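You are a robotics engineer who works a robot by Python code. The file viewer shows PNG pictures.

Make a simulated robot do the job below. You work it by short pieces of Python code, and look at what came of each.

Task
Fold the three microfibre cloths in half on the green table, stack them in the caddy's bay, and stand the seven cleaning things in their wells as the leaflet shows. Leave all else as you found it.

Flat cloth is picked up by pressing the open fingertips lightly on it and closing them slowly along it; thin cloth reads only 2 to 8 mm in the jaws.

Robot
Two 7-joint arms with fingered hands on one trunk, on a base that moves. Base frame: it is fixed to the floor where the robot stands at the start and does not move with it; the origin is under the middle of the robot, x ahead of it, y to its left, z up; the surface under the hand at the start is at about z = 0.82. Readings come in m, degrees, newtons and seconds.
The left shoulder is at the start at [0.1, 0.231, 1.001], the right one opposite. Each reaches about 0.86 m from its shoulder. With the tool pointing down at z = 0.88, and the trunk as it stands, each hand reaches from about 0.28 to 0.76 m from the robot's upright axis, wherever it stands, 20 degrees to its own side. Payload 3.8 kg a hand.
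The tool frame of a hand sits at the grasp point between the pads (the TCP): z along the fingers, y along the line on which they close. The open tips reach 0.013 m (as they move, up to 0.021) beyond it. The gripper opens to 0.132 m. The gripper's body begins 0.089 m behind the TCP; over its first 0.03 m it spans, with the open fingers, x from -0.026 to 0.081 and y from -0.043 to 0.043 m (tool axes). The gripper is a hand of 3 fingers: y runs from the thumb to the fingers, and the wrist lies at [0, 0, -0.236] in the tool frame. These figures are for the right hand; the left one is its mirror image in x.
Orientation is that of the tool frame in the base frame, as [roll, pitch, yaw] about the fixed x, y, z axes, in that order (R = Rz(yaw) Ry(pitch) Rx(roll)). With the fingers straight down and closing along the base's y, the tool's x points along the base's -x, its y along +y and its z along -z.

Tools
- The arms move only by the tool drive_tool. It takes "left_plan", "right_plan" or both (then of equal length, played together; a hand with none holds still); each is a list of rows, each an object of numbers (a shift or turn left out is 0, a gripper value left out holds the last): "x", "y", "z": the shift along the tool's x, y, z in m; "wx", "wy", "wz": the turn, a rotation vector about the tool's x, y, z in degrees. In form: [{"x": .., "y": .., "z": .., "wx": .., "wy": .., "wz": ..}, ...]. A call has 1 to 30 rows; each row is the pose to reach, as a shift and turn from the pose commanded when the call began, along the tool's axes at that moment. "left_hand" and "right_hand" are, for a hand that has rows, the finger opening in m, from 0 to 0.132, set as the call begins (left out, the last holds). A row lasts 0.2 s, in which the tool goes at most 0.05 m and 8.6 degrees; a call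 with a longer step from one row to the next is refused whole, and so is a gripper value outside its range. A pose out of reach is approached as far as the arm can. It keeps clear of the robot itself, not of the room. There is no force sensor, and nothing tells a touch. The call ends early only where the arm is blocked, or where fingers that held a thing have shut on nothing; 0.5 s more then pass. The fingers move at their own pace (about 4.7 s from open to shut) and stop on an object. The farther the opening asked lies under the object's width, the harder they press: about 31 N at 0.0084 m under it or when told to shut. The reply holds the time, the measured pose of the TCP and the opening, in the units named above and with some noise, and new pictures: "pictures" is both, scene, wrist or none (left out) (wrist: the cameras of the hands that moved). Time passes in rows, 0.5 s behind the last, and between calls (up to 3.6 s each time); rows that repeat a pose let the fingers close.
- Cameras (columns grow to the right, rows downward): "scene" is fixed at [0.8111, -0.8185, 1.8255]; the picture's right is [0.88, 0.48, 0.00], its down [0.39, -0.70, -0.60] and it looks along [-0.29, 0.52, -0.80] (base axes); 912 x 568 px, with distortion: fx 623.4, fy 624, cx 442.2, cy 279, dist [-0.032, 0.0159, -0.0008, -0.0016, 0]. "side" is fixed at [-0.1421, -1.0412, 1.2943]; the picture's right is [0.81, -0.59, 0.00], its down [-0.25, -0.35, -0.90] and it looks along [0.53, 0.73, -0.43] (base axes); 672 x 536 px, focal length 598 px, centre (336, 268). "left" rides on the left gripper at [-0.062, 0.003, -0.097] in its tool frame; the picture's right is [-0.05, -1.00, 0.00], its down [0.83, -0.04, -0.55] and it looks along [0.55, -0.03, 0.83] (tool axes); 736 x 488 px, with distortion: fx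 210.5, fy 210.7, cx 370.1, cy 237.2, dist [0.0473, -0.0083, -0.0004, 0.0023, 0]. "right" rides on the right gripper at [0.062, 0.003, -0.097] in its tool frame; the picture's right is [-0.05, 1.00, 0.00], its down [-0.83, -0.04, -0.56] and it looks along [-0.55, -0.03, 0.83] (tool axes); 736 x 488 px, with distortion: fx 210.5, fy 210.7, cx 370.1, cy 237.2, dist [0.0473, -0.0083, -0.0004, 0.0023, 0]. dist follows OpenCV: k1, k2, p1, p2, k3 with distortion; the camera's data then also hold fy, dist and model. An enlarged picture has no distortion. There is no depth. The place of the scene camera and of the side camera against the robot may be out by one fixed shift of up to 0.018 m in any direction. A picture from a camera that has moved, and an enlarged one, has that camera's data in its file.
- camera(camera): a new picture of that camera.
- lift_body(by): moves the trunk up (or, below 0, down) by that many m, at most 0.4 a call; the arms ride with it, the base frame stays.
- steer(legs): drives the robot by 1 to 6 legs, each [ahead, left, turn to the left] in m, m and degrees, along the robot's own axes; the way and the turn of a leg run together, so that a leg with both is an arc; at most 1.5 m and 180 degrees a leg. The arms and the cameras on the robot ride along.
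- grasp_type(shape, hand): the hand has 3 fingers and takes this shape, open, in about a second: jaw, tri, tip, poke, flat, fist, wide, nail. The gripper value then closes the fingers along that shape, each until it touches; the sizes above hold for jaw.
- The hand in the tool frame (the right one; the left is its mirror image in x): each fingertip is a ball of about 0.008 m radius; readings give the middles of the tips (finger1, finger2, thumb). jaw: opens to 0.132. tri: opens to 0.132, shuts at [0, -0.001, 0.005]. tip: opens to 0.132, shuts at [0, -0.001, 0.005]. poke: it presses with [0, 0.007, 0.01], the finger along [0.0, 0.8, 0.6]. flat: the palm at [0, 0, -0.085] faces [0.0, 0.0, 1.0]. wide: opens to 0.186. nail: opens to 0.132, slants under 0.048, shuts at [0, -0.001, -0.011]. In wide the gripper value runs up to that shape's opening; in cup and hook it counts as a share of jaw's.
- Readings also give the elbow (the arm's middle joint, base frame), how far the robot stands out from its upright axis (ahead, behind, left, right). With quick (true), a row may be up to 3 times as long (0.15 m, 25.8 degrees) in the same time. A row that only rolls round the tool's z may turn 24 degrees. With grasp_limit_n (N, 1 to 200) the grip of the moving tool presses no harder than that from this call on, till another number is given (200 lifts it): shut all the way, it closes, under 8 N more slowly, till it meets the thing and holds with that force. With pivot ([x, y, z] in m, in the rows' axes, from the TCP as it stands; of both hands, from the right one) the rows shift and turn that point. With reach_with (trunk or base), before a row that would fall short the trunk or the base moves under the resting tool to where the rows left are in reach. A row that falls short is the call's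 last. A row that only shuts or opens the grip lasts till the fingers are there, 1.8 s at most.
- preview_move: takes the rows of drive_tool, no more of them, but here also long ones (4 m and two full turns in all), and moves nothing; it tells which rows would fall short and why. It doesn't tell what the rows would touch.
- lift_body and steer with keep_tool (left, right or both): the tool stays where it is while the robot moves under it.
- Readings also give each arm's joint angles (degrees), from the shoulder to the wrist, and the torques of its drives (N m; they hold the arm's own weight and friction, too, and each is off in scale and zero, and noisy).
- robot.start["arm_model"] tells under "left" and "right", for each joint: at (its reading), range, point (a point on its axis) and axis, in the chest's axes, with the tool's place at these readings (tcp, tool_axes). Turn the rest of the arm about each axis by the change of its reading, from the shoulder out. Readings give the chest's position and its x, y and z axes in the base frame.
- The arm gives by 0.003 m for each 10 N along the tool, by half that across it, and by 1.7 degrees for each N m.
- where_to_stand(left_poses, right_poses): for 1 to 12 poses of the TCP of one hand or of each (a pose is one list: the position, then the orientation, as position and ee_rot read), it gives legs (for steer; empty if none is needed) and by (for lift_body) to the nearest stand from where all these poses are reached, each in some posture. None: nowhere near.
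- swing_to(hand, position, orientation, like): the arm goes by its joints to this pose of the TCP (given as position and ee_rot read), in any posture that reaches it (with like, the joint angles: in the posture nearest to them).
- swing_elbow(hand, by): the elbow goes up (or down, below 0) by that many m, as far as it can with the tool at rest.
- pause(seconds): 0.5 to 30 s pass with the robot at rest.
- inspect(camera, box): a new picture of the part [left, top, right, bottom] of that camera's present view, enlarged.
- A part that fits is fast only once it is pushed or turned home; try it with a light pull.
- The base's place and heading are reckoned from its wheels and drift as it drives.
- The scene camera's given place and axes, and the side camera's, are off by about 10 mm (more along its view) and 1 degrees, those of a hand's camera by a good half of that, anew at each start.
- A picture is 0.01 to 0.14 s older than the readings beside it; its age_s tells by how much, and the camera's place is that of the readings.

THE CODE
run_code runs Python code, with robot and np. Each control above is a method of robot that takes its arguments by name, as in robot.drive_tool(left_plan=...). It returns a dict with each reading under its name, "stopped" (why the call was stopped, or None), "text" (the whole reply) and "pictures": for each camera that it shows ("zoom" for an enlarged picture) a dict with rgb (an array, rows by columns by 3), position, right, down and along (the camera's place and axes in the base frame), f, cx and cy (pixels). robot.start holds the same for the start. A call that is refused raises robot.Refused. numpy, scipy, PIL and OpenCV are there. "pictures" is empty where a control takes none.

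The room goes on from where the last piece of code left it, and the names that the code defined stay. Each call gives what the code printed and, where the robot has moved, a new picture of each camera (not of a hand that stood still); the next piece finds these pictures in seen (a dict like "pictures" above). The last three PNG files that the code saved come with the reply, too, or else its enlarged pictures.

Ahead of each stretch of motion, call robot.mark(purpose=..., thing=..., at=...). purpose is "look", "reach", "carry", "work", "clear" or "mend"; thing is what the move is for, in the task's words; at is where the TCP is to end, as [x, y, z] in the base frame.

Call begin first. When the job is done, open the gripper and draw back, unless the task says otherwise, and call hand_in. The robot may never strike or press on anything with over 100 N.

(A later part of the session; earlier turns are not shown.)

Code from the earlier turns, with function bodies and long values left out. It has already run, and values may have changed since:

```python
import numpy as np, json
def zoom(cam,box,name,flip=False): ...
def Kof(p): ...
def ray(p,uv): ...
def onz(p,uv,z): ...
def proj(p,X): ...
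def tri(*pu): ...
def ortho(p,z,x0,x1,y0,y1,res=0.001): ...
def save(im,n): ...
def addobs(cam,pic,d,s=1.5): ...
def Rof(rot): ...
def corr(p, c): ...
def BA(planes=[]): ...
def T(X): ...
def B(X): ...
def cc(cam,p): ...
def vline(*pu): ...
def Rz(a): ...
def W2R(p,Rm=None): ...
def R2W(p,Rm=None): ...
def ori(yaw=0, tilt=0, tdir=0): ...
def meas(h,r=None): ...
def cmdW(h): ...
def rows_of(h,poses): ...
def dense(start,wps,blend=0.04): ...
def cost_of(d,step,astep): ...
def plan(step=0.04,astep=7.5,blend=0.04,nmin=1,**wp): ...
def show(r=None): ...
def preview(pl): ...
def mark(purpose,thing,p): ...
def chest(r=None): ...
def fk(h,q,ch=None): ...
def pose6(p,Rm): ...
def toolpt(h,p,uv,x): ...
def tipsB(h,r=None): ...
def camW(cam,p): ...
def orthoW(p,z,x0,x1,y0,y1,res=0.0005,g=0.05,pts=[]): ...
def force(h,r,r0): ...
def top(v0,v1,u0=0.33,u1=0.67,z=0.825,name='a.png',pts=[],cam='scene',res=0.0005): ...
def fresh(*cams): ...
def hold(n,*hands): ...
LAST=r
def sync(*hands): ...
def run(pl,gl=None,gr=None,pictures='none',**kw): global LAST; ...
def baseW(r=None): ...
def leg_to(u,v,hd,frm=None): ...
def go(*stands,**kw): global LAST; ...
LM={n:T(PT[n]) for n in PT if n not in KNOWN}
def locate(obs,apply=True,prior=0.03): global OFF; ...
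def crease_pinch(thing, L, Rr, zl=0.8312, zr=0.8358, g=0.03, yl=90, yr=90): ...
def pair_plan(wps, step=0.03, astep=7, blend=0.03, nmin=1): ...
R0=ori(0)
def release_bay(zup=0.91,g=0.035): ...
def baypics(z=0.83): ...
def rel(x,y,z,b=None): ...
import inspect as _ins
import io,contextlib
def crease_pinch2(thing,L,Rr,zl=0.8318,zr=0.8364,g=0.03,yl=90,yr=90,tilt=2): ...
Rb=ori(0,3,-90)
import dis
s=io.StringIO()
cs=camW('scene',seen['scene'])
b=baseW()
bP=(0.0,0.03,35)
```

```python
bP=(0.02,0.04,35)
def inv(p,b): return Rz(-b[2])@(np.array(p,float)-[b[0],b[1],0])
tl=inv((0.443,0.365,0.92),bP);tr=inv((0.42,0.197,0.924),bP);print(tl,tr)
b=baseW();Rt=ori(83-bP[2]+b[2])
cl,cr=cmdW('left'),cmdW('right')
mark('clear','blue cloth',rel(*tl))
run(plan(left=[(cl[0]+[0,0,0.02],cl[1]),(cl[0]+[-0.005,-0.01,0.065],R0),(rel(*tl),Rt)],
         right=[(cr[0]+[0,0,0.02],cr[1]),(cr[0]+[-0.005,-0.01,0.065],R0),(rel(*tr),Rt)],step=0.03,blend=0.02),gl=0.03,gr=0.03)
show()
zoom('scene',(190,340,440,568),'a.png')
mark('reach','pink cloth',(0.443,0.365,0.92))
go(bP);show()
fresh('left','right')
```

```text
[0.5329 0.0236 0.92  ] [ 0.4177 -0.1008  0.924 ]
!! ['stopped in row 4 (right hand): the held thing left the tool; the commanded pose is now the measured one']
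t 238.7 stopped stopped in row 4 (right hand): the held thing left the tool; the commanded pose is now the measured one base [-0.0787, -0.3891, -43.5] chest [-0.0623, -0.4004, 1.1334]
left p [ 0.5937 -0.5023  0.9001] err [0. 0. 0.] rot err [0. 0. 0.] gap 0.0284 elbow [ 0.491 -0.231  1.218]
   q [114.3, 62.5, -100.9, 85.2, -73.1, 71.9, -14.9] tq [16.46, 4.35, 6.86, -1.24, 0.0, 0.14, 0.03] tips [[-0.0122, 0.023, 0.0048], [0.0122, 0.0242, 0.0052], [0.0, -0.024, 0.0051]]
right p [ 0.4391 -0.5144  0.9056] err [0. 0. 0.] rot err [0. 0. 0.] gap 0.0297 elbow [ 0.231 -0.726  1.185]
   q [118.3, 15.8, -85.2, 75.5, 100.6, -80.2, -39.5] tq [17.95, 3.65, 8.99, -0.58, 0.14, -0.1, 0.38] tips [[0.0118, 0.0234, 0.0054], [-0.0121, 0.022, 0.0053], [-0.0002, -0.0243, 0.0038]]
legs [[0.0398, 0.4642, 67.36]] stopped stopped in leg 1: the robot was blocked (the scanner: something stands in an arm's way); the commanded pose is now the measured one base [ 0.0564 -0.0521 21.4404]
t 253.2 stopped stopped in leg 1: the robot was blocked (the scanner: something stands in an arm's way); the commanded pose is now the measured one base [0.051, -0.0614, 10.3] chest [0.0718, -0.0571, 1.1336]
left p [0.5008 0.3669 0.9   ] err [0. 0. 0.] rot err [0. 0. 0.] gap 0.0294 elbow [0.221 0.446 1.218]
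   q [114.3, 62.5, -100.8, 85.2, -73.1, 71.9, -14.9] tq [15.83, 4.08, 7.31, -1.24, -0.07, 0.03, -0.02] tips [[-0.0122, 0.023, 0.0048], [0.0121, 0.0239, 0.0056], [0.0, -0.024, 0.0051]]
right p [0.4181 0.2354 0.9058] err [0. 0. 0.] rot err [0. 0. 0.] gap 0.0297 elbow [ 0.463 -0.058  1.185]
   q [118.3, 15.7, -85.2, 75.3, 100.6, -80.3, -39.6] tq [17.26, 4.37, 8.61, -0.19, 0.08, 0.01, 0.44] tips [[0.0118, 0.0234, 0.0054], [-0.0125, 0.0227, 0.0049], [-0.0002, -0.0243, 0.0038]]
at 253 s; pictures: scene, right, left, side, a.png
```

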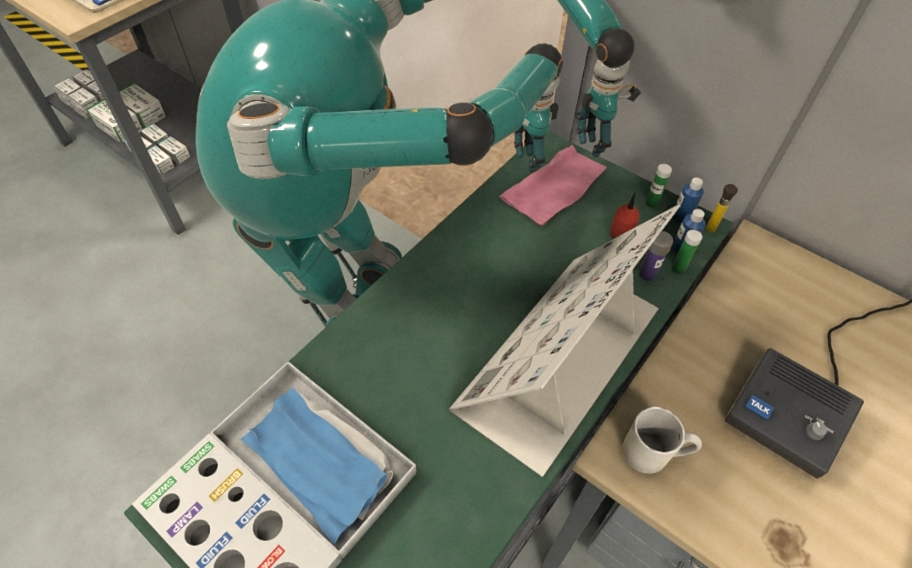

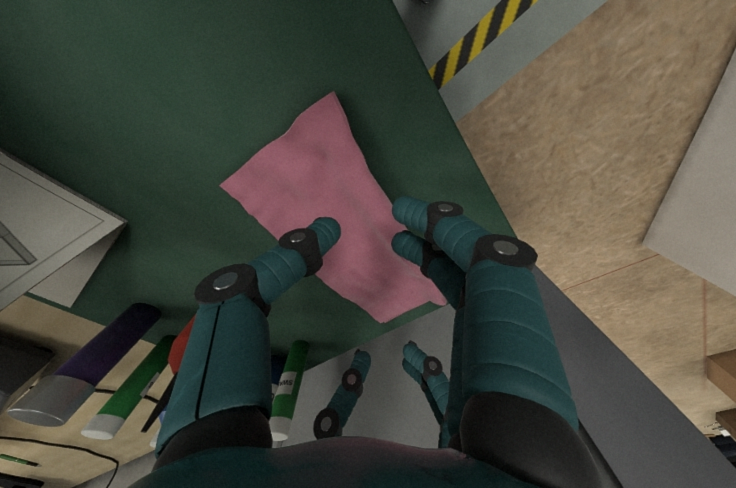

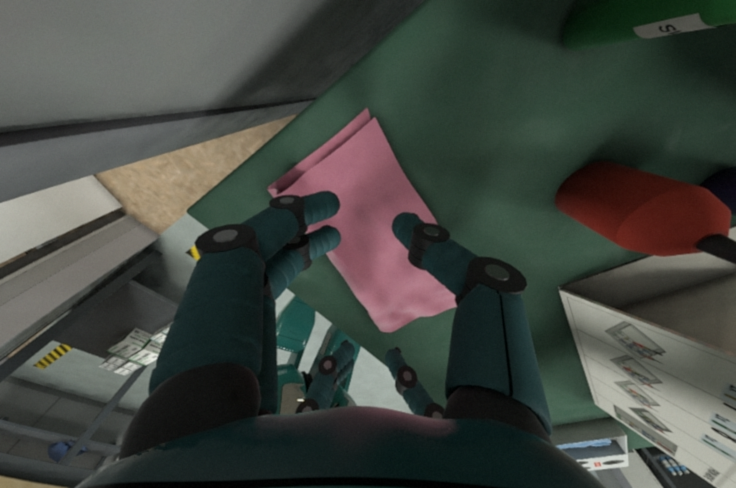

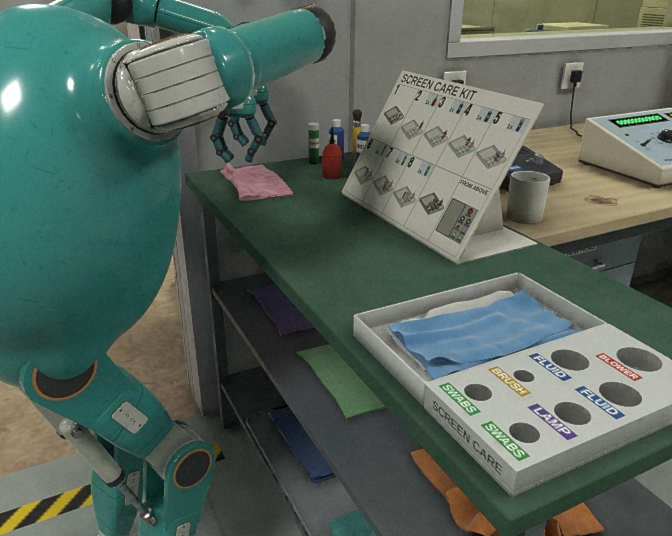

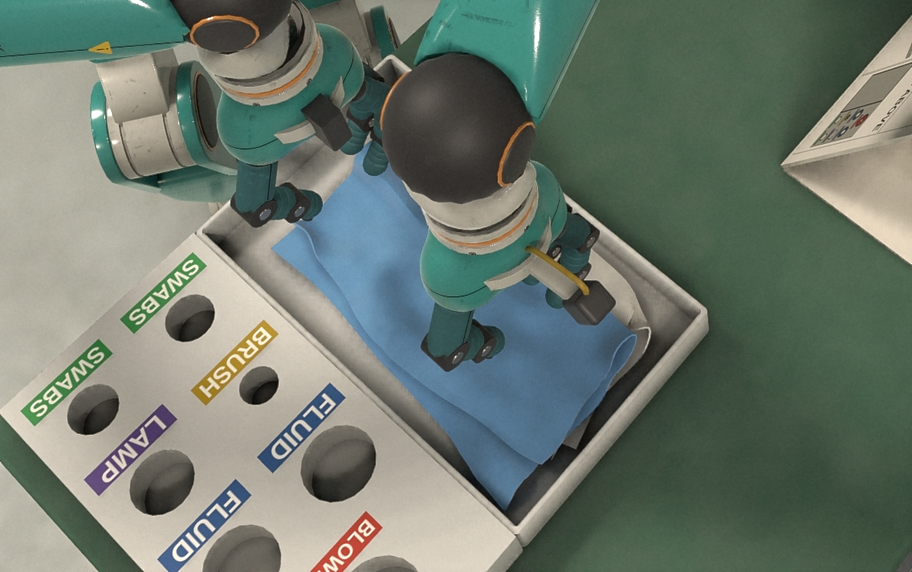

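```python
_run0=run; _go0=go
class Halt(Exception): pass
def run(pl,gl=None,gr=None,pictures='none',**kw):
    r=_run0(pl,gl=gl,gr=gr,pictures=pictures,**kw)
    if LAST.get('stopped'): 
        show(); raise Halt(LAST['stopped'])
    return r
def go(*st,**kw):
    r=_go0(*st,**kw)
    if LAST.get('stopped'):
        show(); raise Halt(LAST['stopped'])
    return r
fresh('scene','side')
top(-0.36,0.44,0.6,0.88,0.825,'a.png',res=0.001)
cs=camW('scene',seen['scene'])
for nm,a,b_,z in [('near right',(447,406),(451,410),0.826),('far right',(538,473),(543,476),0.826),('far left',(657,309),(659,310),0.826)]:
    print(nm,onz(cs,a,z).round(3),onz(cs,b_,z).round(3))
z1=zoom('scene',(430,140,760,490),'b.png')
zoom('side',(290,50,560,280),'c.png')
print(LAST['text'][:600])
```

```text
near right [ 0.637 -0.298  0.826] [ 0.647 -0.299  0.826]
far right [ 0.827 -0.297  0.826] [ 0.836 -0.296  0.826]
far left [0.825 0.117 0.826] [0.83  0.118 0.826]
time_s: 253.2
left_position: [0.5679, 0.2638, 0.9]
left_ee_rot: [-179.3, 0.1, -137.3]
left_finger_gap: 0.0294
left_shape: jaw
left_fingertips: [[-0.0122, 0.023, 0.0048], [0.0121, 0.0239, 0.0056], [0.0, -0.024, 0.0051]]
left_joint angles: [114.3, 62.5, -100.8, 85.2, -73.1, 71.9, -14.9]
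left_joint torques: [15.83, 4.08, 7.31, -1.24, -0.07, 0.03, -0.02]
left_elbow: [0.3091, 0.3951, 1.218]
right_position: [0.4614, 0.1508, 0.9058]
right_ee_rot: [179.6, 0.1, -137.3]
right_finger_gap: 0.0297
right_shape: jaw
right_fingertips: [[0.0118, 0.0234, 0.0054], [-0.0125, 0.0227, 0.0049], [-0.0002, -0.0243, 0.
at 253 s; pictures: a.png, b.png, c.png
```

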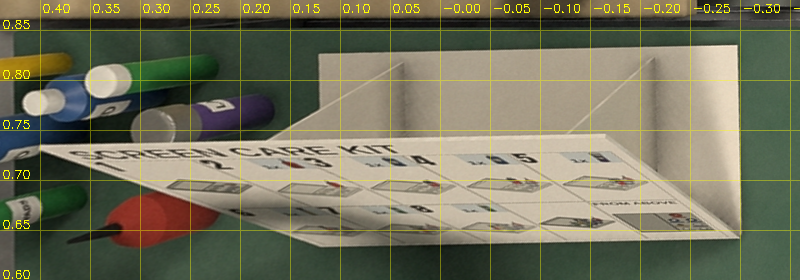

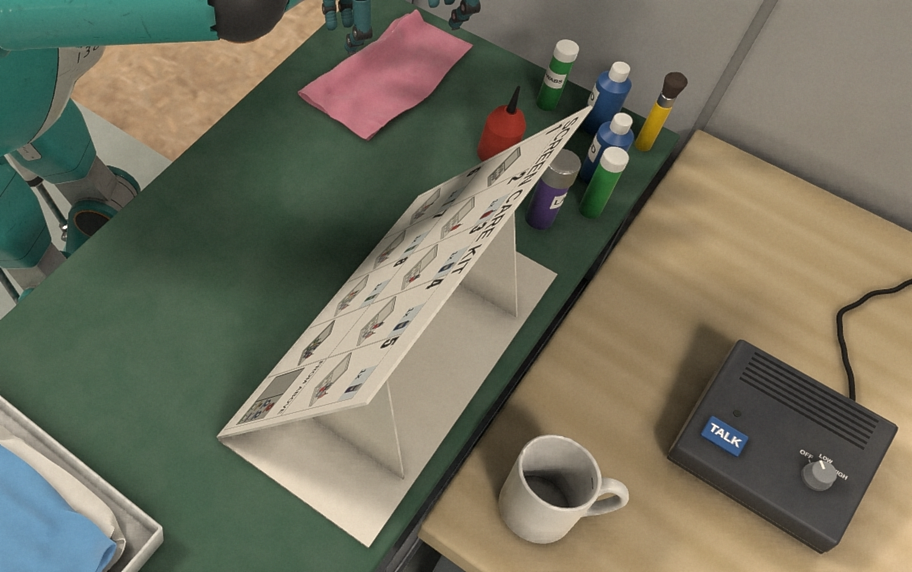

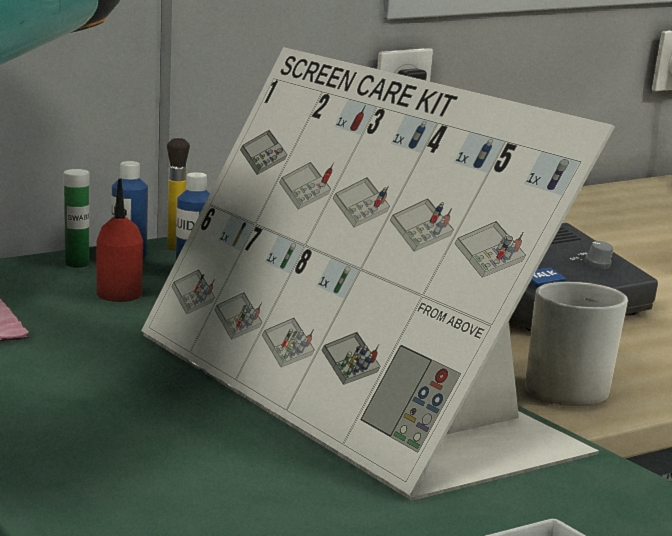

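```python
cs=camW('scene',seen['scene'])
zp=zoom('scene',(485,135,625,235),'a.png')
locate([('right',seen['right'],{(0.409,0.17,0.826):(333,92),(0.532,0.157,0.824):(220,185)}),
        ('left',seen['left'],{(0.547,0.405,0.823):(367,108)})])
L=orthoW(camW('left',seen['left']),0.825,0.36,0.60,0.12,0.46,res=0.0007)
Rr=orthoW(camW('right',seen['right']),0.825,0.36,0.60,0.12,0.46,res=0.0007)
save(np.vstack([L,Rr]),'b.png')
zoom('left',(250,90,430,230),'c.png')
show();print(baseW())
```

```text
corr mm,deg [11.4258 -0.7133  0.7264] OFF [-0.0065  0.0009 -0.714 ] res [0.2 1.4 1.5]
t 253.2 stopped stopped in leg 1: the robot was blocked (the scanner: something stands in an arm's way); the commanded pose is now the measured one base [0.051, -0.0614, 10.3] chest [0.0718, -0.0571, 1.1336]
left p [0.5174 0.3624 0.9   ] err [0. 0. 0.] rot err [0. 0. 0.] gap 0.0294 elbow [0.239 0.445 1.218]
   q [114.3, 62.5, -100.8, 85.2, -73.1, 71.9, -14.9] tq [15.83, 4.08, 7.31, -1.24, -0.07, 0.03, -0.02] tips [[-0.0122, 0.023, 0.0048], [0.0121, 0.0239, 0.0056], [0.0, -0.024, 0.0051]]
right p [0.4331 0.2321 0.9058] err [0. 0. 0.] rot err [0. 0. 0.] gap 0.0297 elbow [ 0.475 -0.062  1.185]
   q [118.3, 15.7, -85.2, 75.3, 100.6, -80.3, -39.6] tq [17.26, 4.37, 8.61, -0.19, 0.08, 0.01, 0.44] tips [[0.0118, 0.0234, 0.0054], [-0.0125, 0.0227, 0.0049], [-0.0002, -0.0243, 0.0038]]
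(np.float64(0.06783011341135012), np.float64(-0.05082918287846463), np.float64(20.71401912100947))
at 253 s; pictures: a.png, b.png, c.png
```

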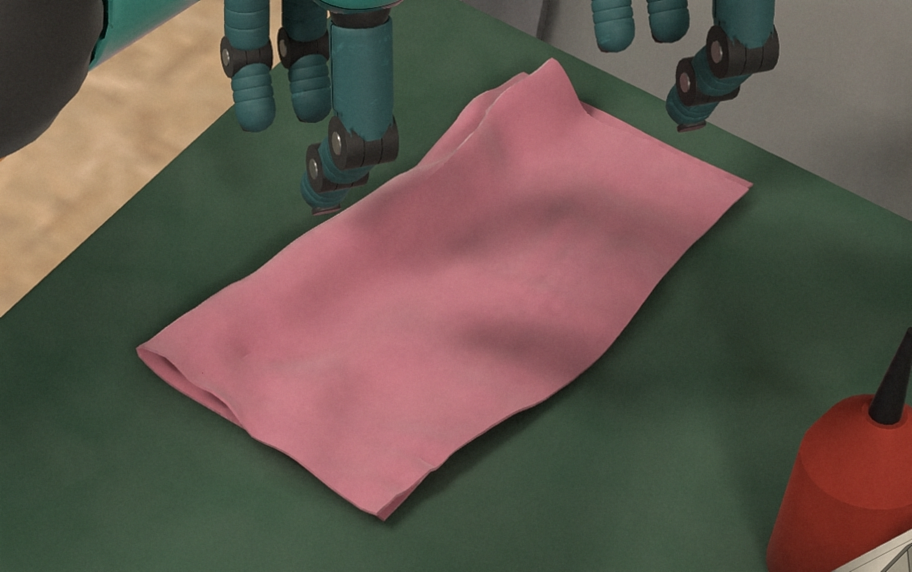

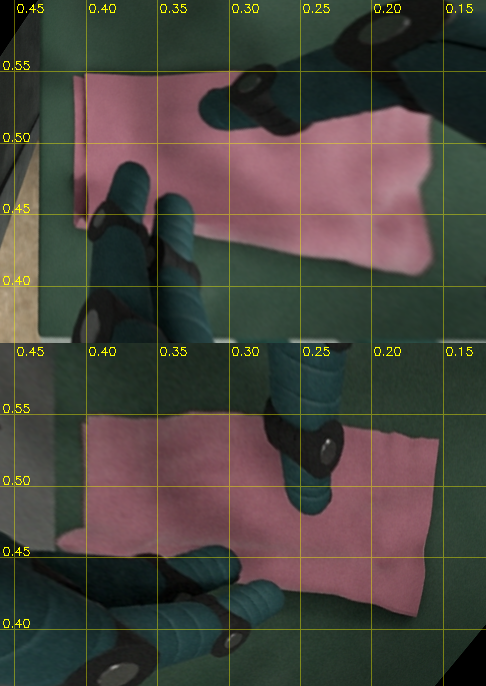

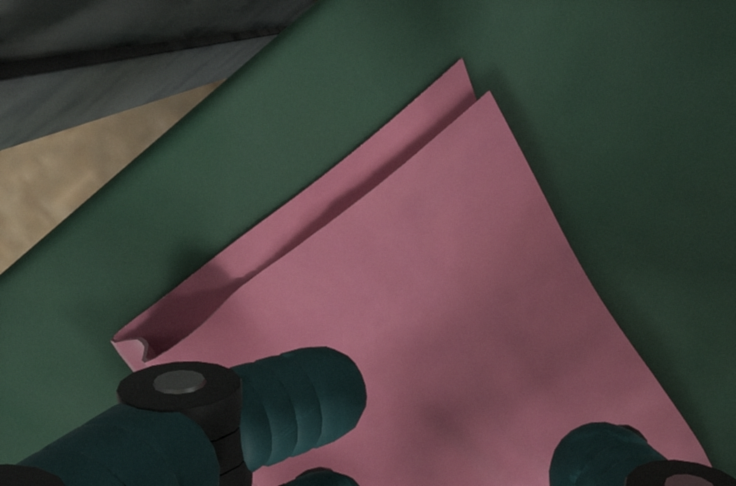

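```python
def frame_clear():
    e=R2W(np.array(LAST['left_elbow']))
    e=e[0] if isinstance(e,tuple) else e
    p,R=meas('left'); w=p-0.236*R[:,2]
    best=9
    for t in np.linspace(0,1,30):
        q=e+t*(w-e)
        du=max(0.348-q[0],0,q[0]-0.40); dv=max(0.474-q[1],0)
        d=np.hypot(du,dv)
        if q[0]>0.40: d=min(d,0.50-q[1])
        best=min(best,d)
    return round(best,3),np.round(e,3)
print(frame_clear())
Rl=ori(85,2,-5);dl=Rz(-5)@np.array([1,0,0])
pL=np.array([0.458,0.366,0.8318])-0.0235*dl;pR=np.array([0.443,0.199,0.8364])-0.0235*dl
mark('reach','pink cloth',pL)
run(plan(left=[(pL+[0.012,-0.004,0.055],ori(78)),(pL+[0,0,0.032],Rl)],right=[(pR+[0.0,0.003,0.055],ori(78)),(pR+[0,0,0.032],Rl)],step=0.025,astep=6,blend=0.015),gl=0.03,gr=0.03)
show();print(frame_clear())
```

```text
(np.float64(0.059), array([0.239, 0.445, 1.218]))
t 255.4 stopped None base [0.051, -0.0614, 10.3] chest [0.0713, -0.0572, 1.1344]
left p [0.4342 0.3685 0.864 ] err [-0.4221  0.4491  0.2   ] rot err [-0.  -0.   0.1] gap 0.0294 elbow [0.177 0.481 1.221]
   q [112.8, 75.0, -105.8, 106.4, -81.5, 63.2, 25.7] tq [13.62, 3.15, 6.87, -1.07, 0.01, 0.11, -0.03] tips [[-0.0122, 0.023, 0.0048], [0.0121, 0.0239, 0.0056], [0.0, -0.024, 0.0051]]
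right p [0.4197 0.2013 0.8683] err [ 0.1562  0.2887 -0.1   ] rot err [-0.  -0.2  0.1] gap 0.0297 elbow [ 0.487 -0.08   1.169]
   q [114.7, 18.5, -87.4, 86.1, 94.0, -77.8, -63.7] tq [16.66, 3.7, 8.9, 0.17, -0.08, 0.11, 0.38] tips [[0.0118, 0.0234, 0.0054], [-0.0125, 0.0227, 0.0049], [-0.0002, -0.0243, 0.0038]]
(np.float64(0.064), array([0.177, 0.481, 1.221]))
at 255 s; pictures: scene, right, left, side
```

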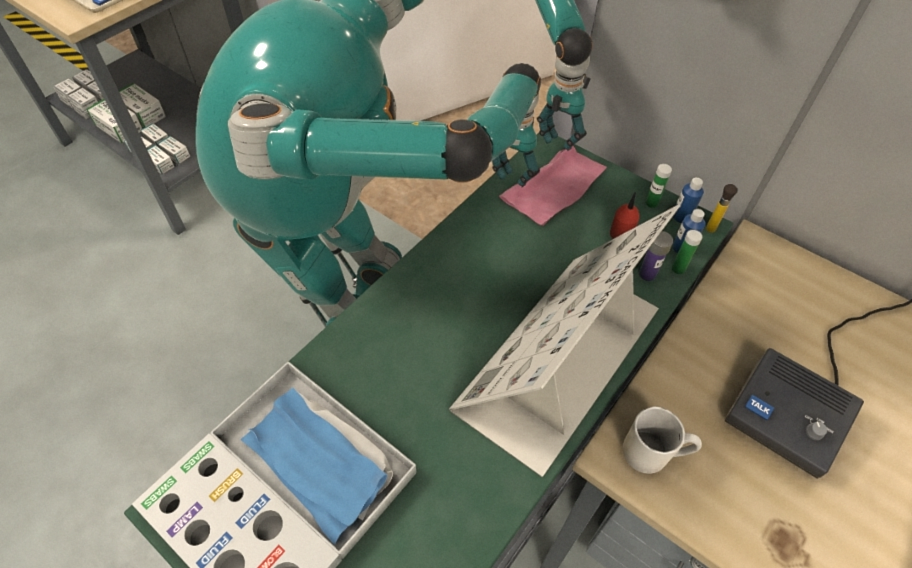

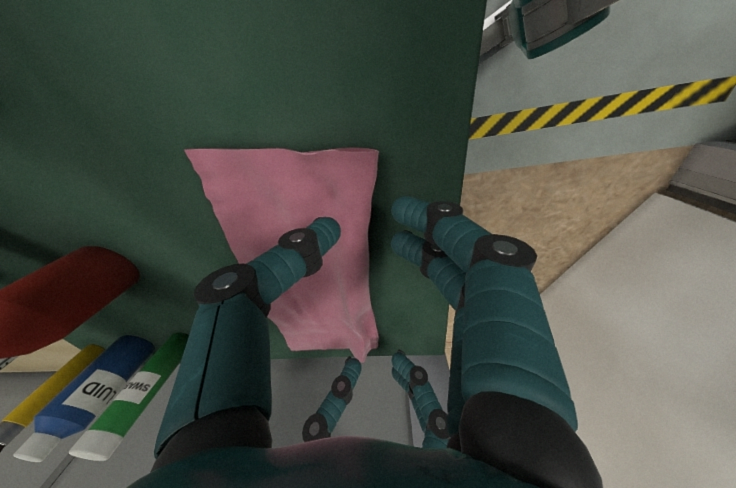

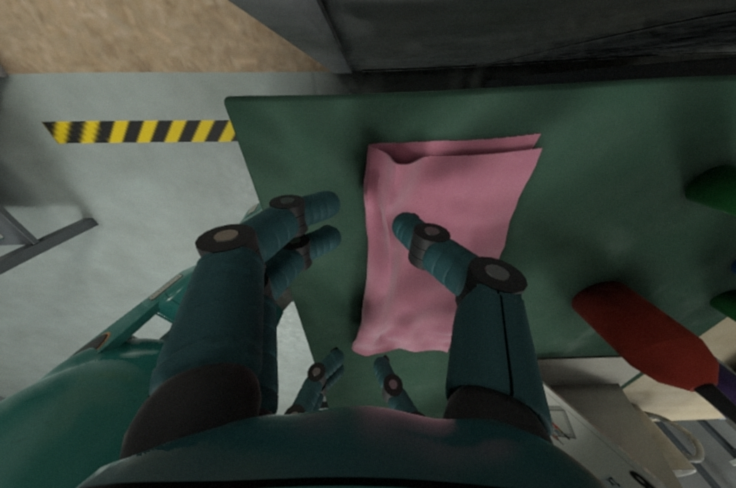

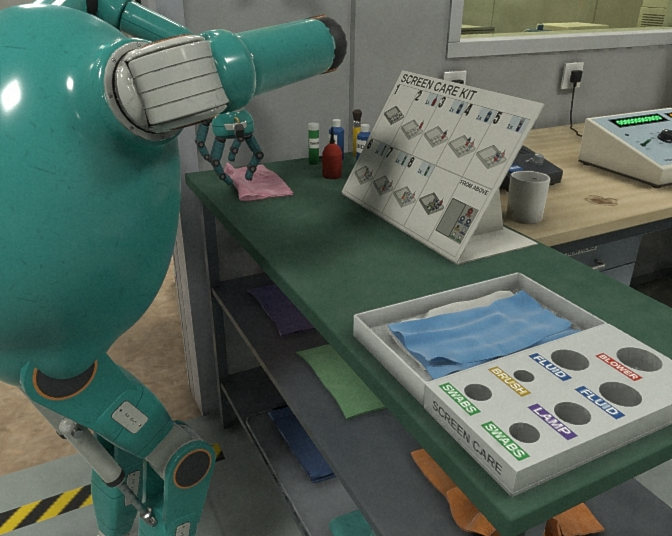

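```python
print(onz(camW('left',seen['left']),(368,200),0.825).round(4),onz(camW('right',seen['right']),(371,215),0.825).round(4))
print(onz(camW('left',seen['left']),(540,134),0.823).round(4),onz(camW('right',seen['right']),(185,149),0.824).round(4))
def pinch_down(thing,pL,pR,Rl,Rq,dl,dr,g=0.03):
    pL=pL.copy();pR=pR.copy()
    run(plan(left=[(pL+[0,0,0.008],Rl),(pL,Rl)],right=[(pR+[0,0,0.008],Rq),(pR,Rq)],step=0.008,blend=0.001));show()
    el=meas('left')[0][2]-pL[2];er=meas('right')[0][2]-pR[2]
    pL[2]=meas('left')[0][2]-(0.0012 if el>0.0007 else 0.002)
    pR[2]=meas('right')[0][2]-(0.0012 if er>0.0007 else 0.002)
    mark('work',thing,pL)
    sh=[min(g/2,0.0027*(i+1)) for i in range(8)]
    run({'left':[(pL+s*dl,Rl) for s in sh],'right':[(pR+s*dr,Rq) for s in sh]},gl=0,gr=0,grasp_limit_n=15);show()
pinch_down('pink cloth',pL,pR,Rl,Rl,dl,dl);print(frame_clear())
zoom('left',(290,110,470,270),'a.png');zoom('right',(270,130,450,290),'b.png')
```

```text
[0.4348 0.3688 0.825 ] [0.419  0.2125 0.825 ]
[0.5433 0.4059 0.823 ] [0.5324 0.1528 0.824 ]
t 257.2 stopped None base [0.051, -0.0614, 10.3] chest [0.0713, -0.0573, 1.1339]
left p [0.4343 0.3681 0.8326] err [-0.2515  0.0738  0.8   ] rot err [ 0.1 -0.   0. ] gap 0.0294 elbow [0.187 0.479 1.209]
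   q [110.6, 72.9, -108.0, 105.3, -83.7, 59.2, 26.6] tq [12.62, 3.18, 6.25, -0.17, 0.03, -0.23, 0.01] tips [[-0.0122, 0.023, 0.0048], [0.0121, 0.0239, 0.0056], [0.0001, -0.0237, 0.0042]]
right p [0.4194 0.2009 0.8365] err [-0.1649 -0.177   0.1   ] rot err [ 0.1 -0.2  0. ] gap 0.03 elbow [ 0.486 -0.077  1.149]
   q [111.8, 17.2, -89.1, 85.2, 91.2, -75.8, -63.4] tq [16.21, 3.48, 8.33, 0.75, 0.23, -0.2, 0.47] tips [[0.0118, 0.0234, 0.0054], [-0.0122, 0.0222, 0.005], [-0.0002, -0.0243, 0.0038]]
t 259.3 stopped None base [0.0511, -0.0614, 10.3] chest [0.0706, -0.0573, 1.1335]
left p [0.448  0.3669 0.833 ] err [-1.543   0.1281  1.6   ] rot err [0.1 0.2 0. ] gap 0.0 elbow [0.198 0.474 1.206]
   q [110.4, 70.6, -107.2, 102.1, -82.3, 60.0, 25.5] tq [12.73, 3.88, 6.29, -0.74, -0.35, -0.6, -0.03] tips [[-0.012, 0.0079, 0.0058], [0.0121, 0.0067, 0.0048], [0.0, -0.005, 0.0035]]
right p [0.432  0.2007 0.8377] err [-2.5766  0.9932  3.2   ] rot err [ 0.2 -0.   0.1] gap 0.0 elbow [ 0.489 -0.082  1.147]
   q [111.5, 17.9, -88.8, 83.7, 91.4, -75.9, -65.8] tq [14.14, 4.97, 5.65, -0.33, -0.49, -0.28, 0.35] tips [[0.0117, 0.0078, 0.0061], [-0.0116, 0.0074, 0.0067], [0.0002, -0.0062, 0.0044]]
(np.float64(0.061), array([0.198, 0.474, 1.206]))
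at 259 s; pictures: scene, right, left, side, a.png, b.png
```

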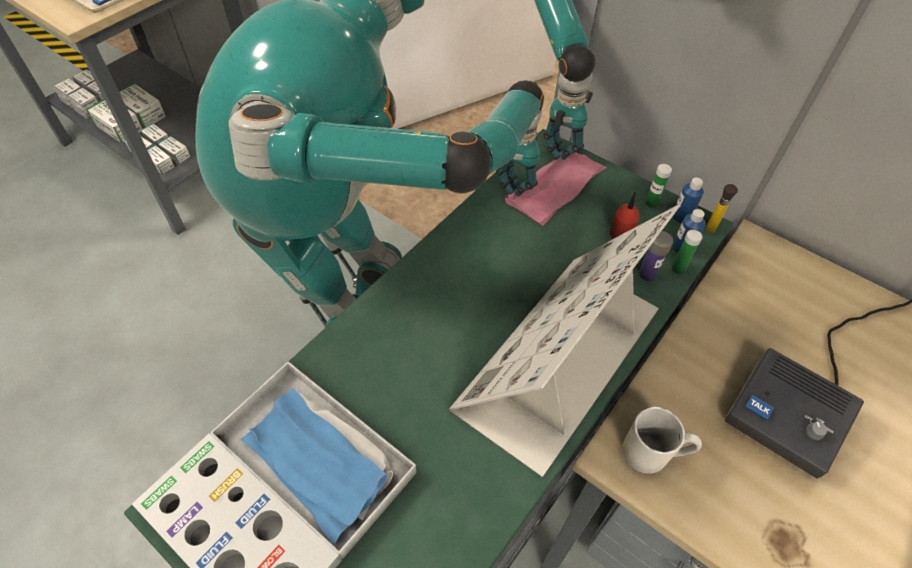

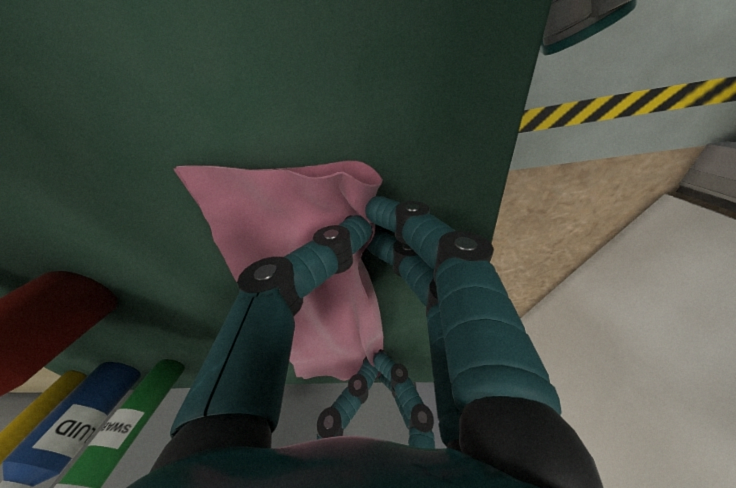

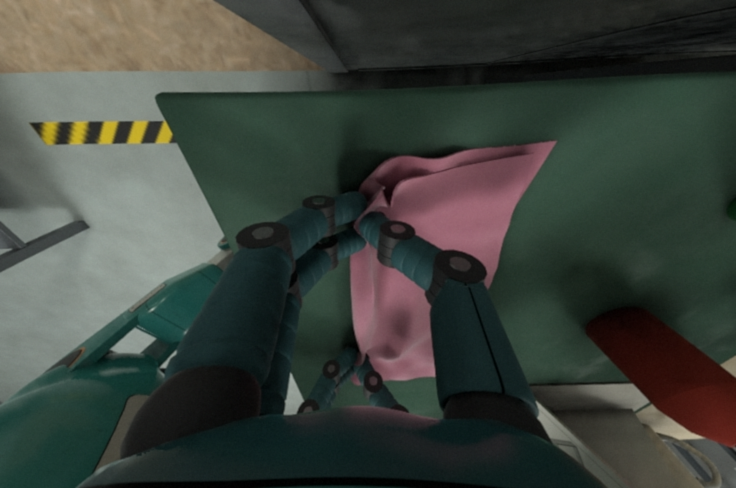

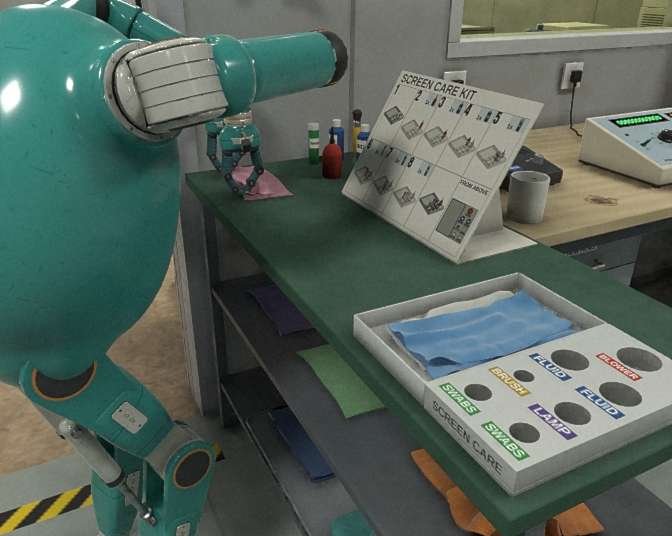

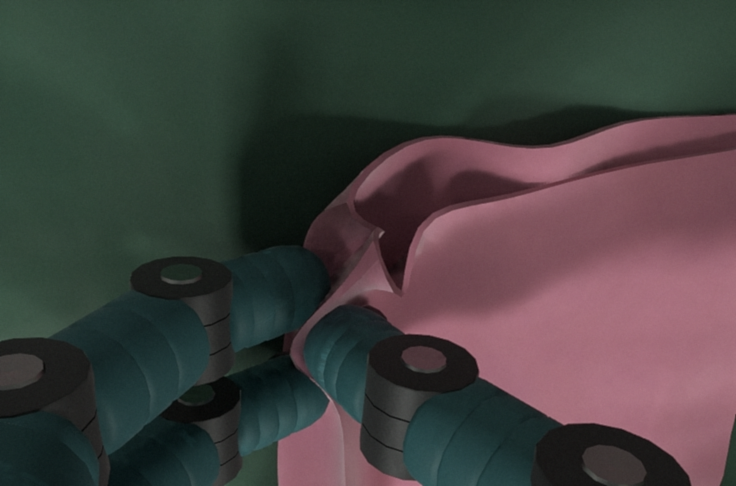

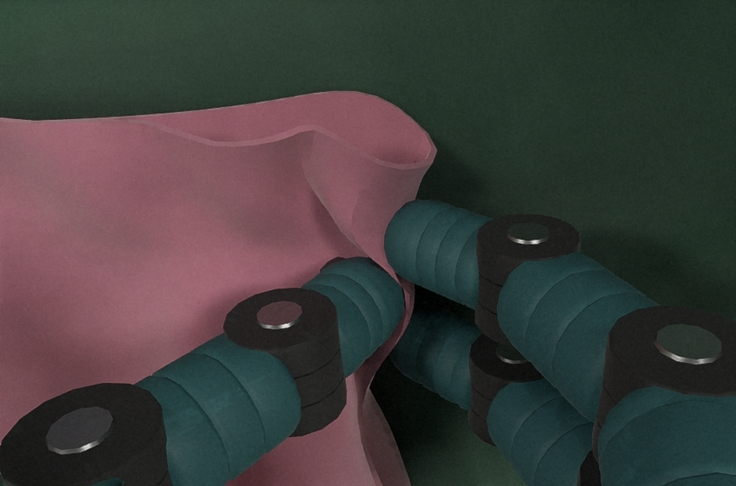

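```python
c0=(cmdW('left')[0]+cmdW('right')[0])/2; Rv=ori(85)
e=np.array([0.472,0.16,1.0])
mark('carry','pink cloth',e)
run(pair_plan([(c0+[0,0,0.012],Rl),(c0+[0.012,-0.005,0.05],Rv),(c0+[0.03,-0.022,0.11],Rv),(c0+[0.032,-0.05,0.155],Rv),(e,Rv)],step=0.022,blend=0.02));show();print(frame_clear())
zoom('scene',(430,80,640,260),'a.png')
```

```text
t 262.8 stopped None base [0.051, -0.0613, 10.3] chest [0.0717, -0.0569, 1.1341]
left p [0.4793 0.243  0.9998] err [-0.202  -0.5124 -0.1932] rot err [0.  0.1 0.2] gap 0.0 elbow [0.24  0.416 1.285]
   q [129.2, 60.3, -99.1, 100.4, -66.3, 78.4, 36.2] tq [14.55, 3.32, 6.74, -1.98, -0.1, 0.18, -0.05] tips [[-0.0115, 0.0072, 0.0063], [0.0121, 0.0067, 0.0048], [0.0, -0.005, 0.0035]]
right p [0.464  0.0765 1.0033] err [-0.457  -0.0125  0.1932] rot err [ 0.1 -0.   0.1] gap 0.0 elbow [ 0.519 -0.218  1.245]
   q [120.6, 46.3, -78.4, 106.2, 106.9, -87.3, -69.1] tq [16.24, 3.19, 8.81, -1.0, 0.16, -0.23, 0.32] tips [[0.0117, 0.0078, 0.0061], [-0.0116, 0.0074, 0.0067], [-0.0002, -0.0051, 0.0046]]
(np.float64(0.11), array([0.24 , 0.416, 1.285]))
at 263 s; pictures: scene, right, left, side, a.png
```

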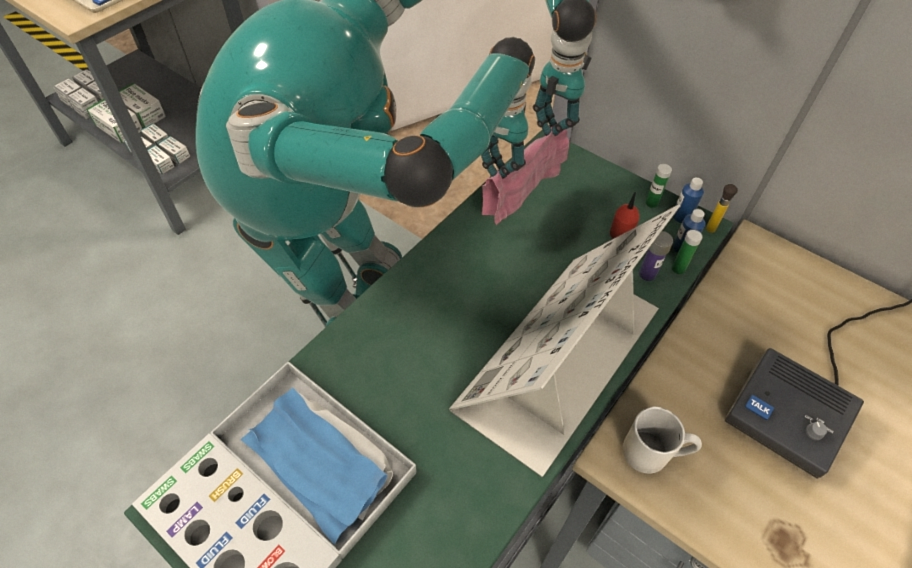

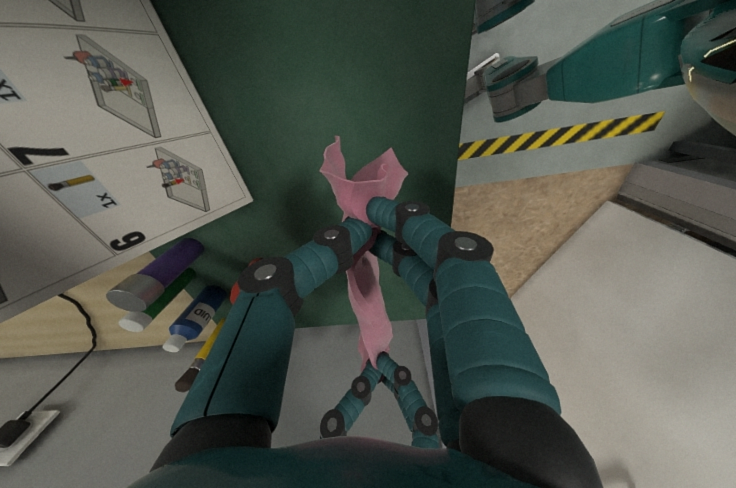

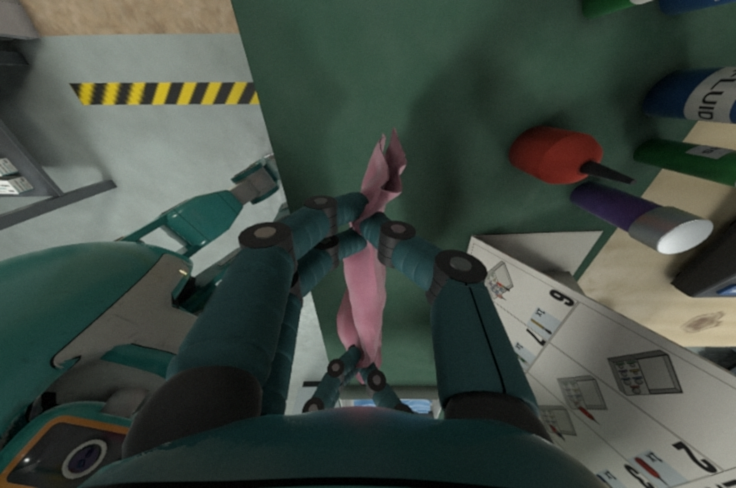

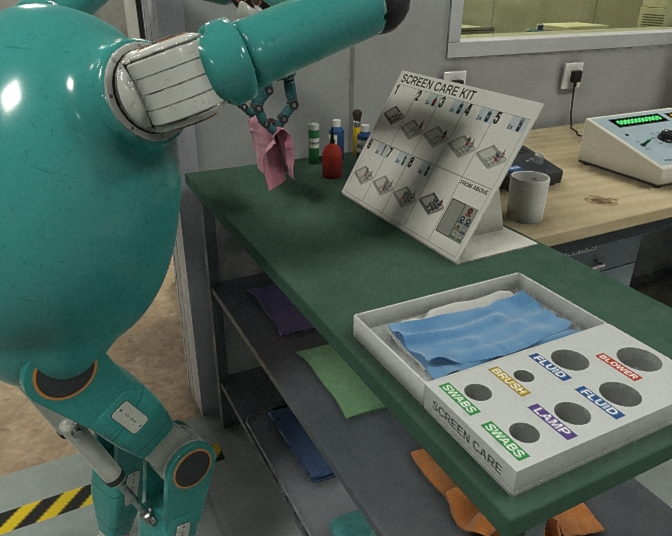

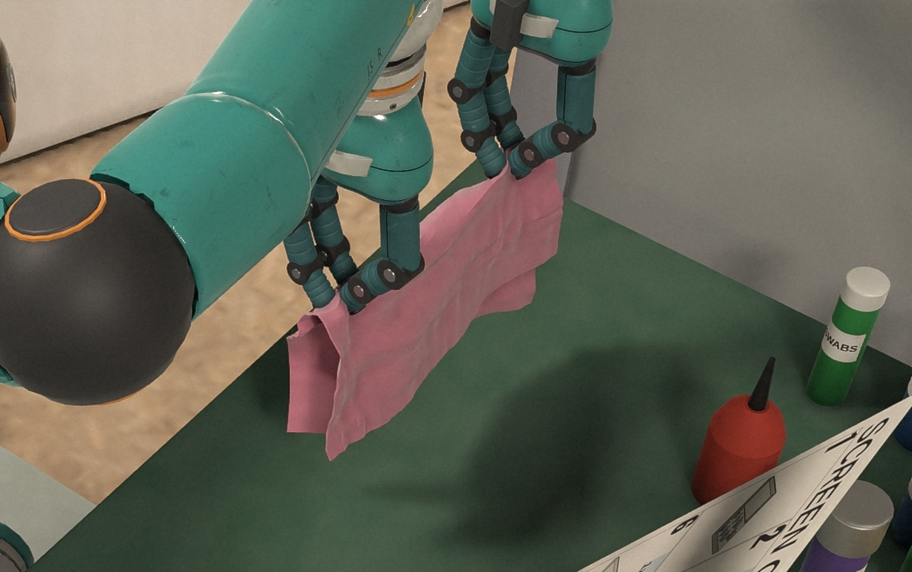

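```python
TP={}
def zz(cam,box,name):
    p=robot.inspect(camera=cam,box=list(box))['pictures']['zoom']
    save(p['rgb'],name); return camW(cam,p)
TP['l1']=zz('left',(490,90,736,290),'a.png')
TP['r1']=zz('right',(90,220,290,400),'b.png')
TP['s1']=zz('scene',(600,150,750,290),'c.png')
print({k:(v['rgb'].shape,v['position'],v['f']) for k,v in TP.items()})
```

```text
{'l1': ((486, 736, 3), array([0.4812, 0.3079, 1.103 ]), 527.8), 'r1': ((486, 736, 3), array([0.4503, 0.0131, 1.101 ]), 583.5), 's1': ((572, 912, 3), array([ 0.9314, -0.6681,  1.8243]), 2525.7)}
at 264 s; pictures: a.png, b.png, c.png
```

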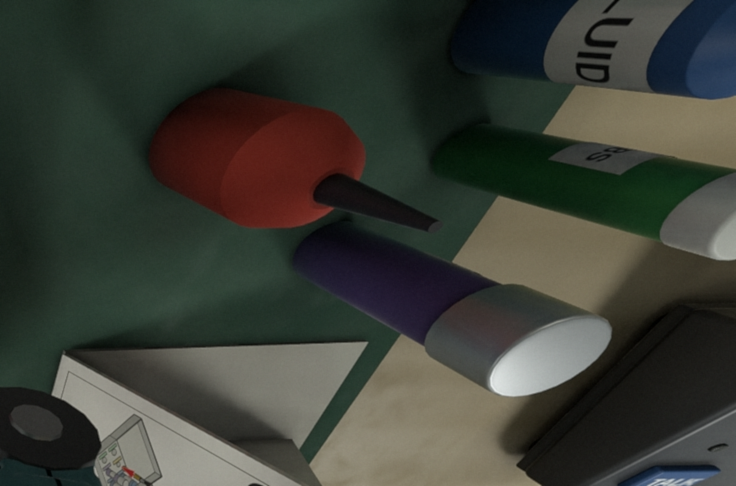

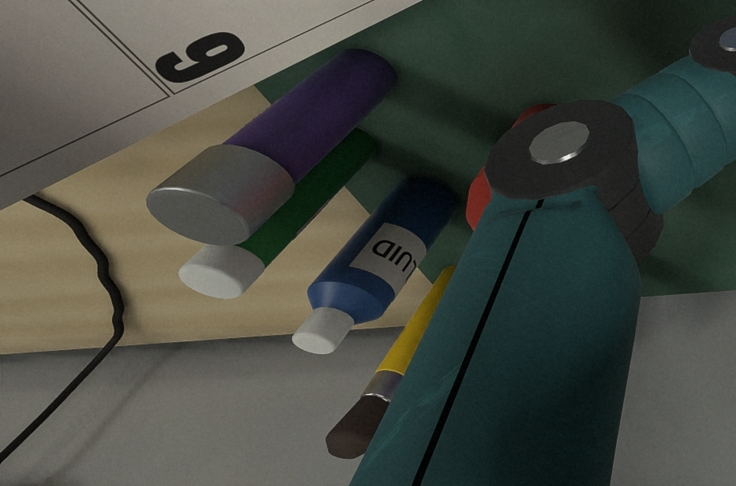

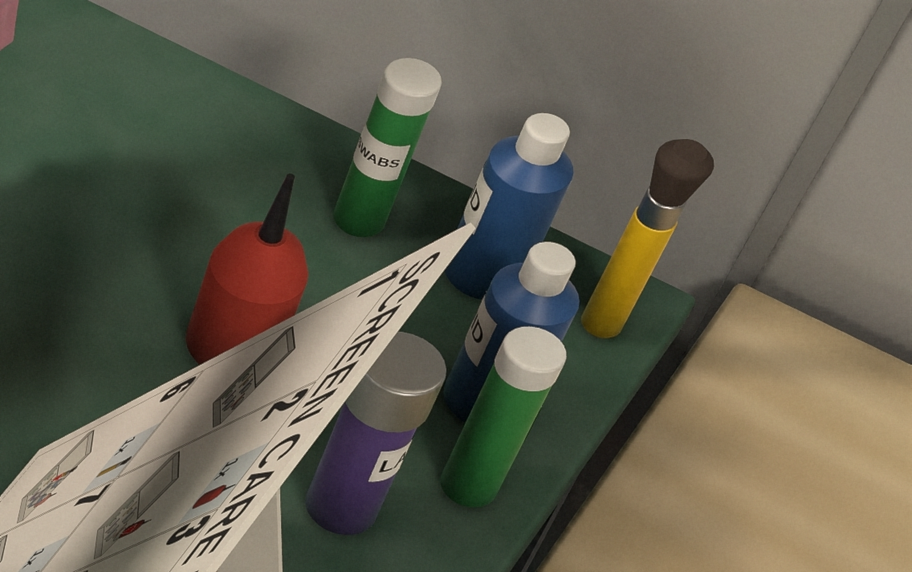

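```python
def arc(frm,to,n=25):
    a,l,t=leg_to(*to,frm=frm); out=[]
    for s in np.linspace(0,1,n):
        th=np.radians(t*s)
        if abs(t)>0.01:
            T=np.radians(t); V=np.array([[np.sin(th),-(1-np.cos(th))],[1-np.cos(th),np.sin(th)]])/T
            d=V@[a,l]
        else: d=np.array([a,l])*s
        d=Rz(frm[2])@np.array([*d,0]); out.append((frm[0]+d[0],frm[1]+d[1],frm[2]+t*s))
    return out
def d_leaf(q):
    # leaning board: base line u=0.642, top edge u=0.793,z=1.083, v -0.303..0.122
    a=np.array([0.642,0.824]);b=np.array([0.793,1.083]);p=np.array([q[0],q[2]])
    t=np.clip((p-a)@(b-a)/((b-a)@(b-a)),0,1);d=np.linalg.norm(p-a-t*(b-a))
    dv=max(-0.303-q[1],0,q[1]-0.122);return np.hypot(d,dv)
def d_wall(q):
    du=max(0.348-q[0],0,q[0]-0.40); dv=max(0.474-q[1],0); d=np.hypot(du,dv)
    if q[0]>0.40: d=min(d,0.50-q[1])
    return d
def elbowW(h):
    e=R2W(np.array(LAST[h+'_elbow'])); return e[0] if isinstance(e,tuple) else e
def bodypts(h,p=None,R=None,e=None,hang=0):
    if p is None: p,R=meas(h)
    if e is None: e=elbowW(h)
    sx=-1 if h=='left' else 1; w=p-0.236*R[:,2]
    P=[('tcp',p,0.015),('knuck',p+R@[0,0.05,-0.04],0.02),('thumb',p+R@[0,-0.05,-0.04],0.02),('palm',p+R@[0,0,-0.12],0.045),('cam',p+R@[0.068*sx,0,-0.105],0.022),('wrist',w,0.042)]
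    P+=[('fore',w+t*(e-w),0.042) for t in (0.2,0.4,0.6,0.8)]+[('elbow',e,0.05)]
    if hang: P.append(('load',p-[0,0,hang],0.03))
    return P
def check_go(*stands,hang=0):
    b0=baseW();res={};frm=b0
    P=[(h+' '+n,inv(q,b0),r) for h in ('left','right') for n,q,r in bodypts(h,hang=hang)]
    umax=-9
    for st in stands:
        for b in arc(frm,st):
            umax=max(umax,b[0])
            for n,q,r in P:
                w=rel(*q,b=b)
                for k,f in (('leaf',d_leaf),('wall',d_wall)):
                    d=f(w)-r
                    if k not in res or d<res[k][0]: res[k]=(round(float(d),3),n,np.round(b,2).tolist())
        frm=st
    print(res,'base umax',round(umax,3)); return min(v[0] for v in res.values())
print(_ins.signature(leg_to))
c=check_go((0.01,-0.40,-32),hang=0.125)
if c>0.03:
    mark('carry','pink cloth',(0.523,-0.60,0.99))
    go((0.01,-0.40,-32));show()
    fresh('left','right')
    for c in ('left','right'):
        cw=camW(c,seen[c]); print(c,{k:np.round(proj(cw,LM[k])[0]).tolist() for k in ('hSi','hSo','hB','hL','hFi','hFo','hBl','cNL','cFL','cNR','dN','dF')})
```

```text
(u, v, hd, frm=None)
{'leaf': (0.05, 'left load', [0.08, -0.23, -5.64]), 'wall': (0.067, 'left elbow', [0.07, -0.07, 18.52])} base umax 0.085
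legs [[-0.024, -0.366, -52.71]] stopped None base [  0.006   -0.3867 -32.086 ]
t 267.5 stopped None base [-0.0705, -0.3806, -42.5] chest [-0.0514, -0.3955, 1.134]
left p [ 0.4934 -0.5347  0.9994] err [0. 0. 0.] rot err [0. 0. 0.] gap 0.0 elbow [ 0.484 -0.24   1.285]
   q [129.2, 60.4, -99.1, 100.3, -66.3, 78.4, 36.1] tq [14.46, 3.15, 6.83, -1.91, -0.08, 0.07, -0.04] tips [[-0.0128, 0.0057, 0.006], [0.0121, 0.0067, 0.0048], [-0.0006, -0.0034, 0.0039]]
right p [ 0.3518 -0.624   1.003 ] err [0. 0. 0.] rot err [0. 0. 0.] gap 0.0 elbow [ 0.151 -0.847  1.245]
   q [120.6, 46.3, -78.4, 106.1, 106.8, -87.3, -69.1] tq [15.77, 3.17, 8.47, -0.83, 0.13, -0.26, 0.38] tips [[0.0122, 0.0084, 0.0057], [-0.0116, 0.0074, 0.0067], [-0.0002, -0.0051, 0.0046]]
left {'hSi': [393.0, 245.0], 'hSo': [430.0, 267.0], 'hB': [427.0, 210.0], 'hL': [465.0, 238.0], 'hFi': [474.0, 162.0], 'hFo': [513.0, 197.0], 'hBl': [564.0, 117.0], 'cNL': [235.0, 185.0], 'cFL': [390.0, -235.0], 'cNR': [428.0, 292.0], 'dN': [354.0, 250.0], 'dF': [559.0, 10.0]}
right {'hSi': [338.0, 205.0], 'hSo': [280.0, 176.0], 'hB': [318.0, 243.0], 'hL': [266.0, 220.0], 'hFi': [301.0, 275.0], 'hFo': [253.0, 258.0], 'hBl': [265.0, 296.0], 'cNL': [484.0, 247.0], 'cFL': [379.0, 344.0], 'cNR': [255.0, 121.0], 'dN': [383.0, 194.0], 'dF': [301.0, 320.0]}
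at 268 s; pictures: scene, right, left, side
```

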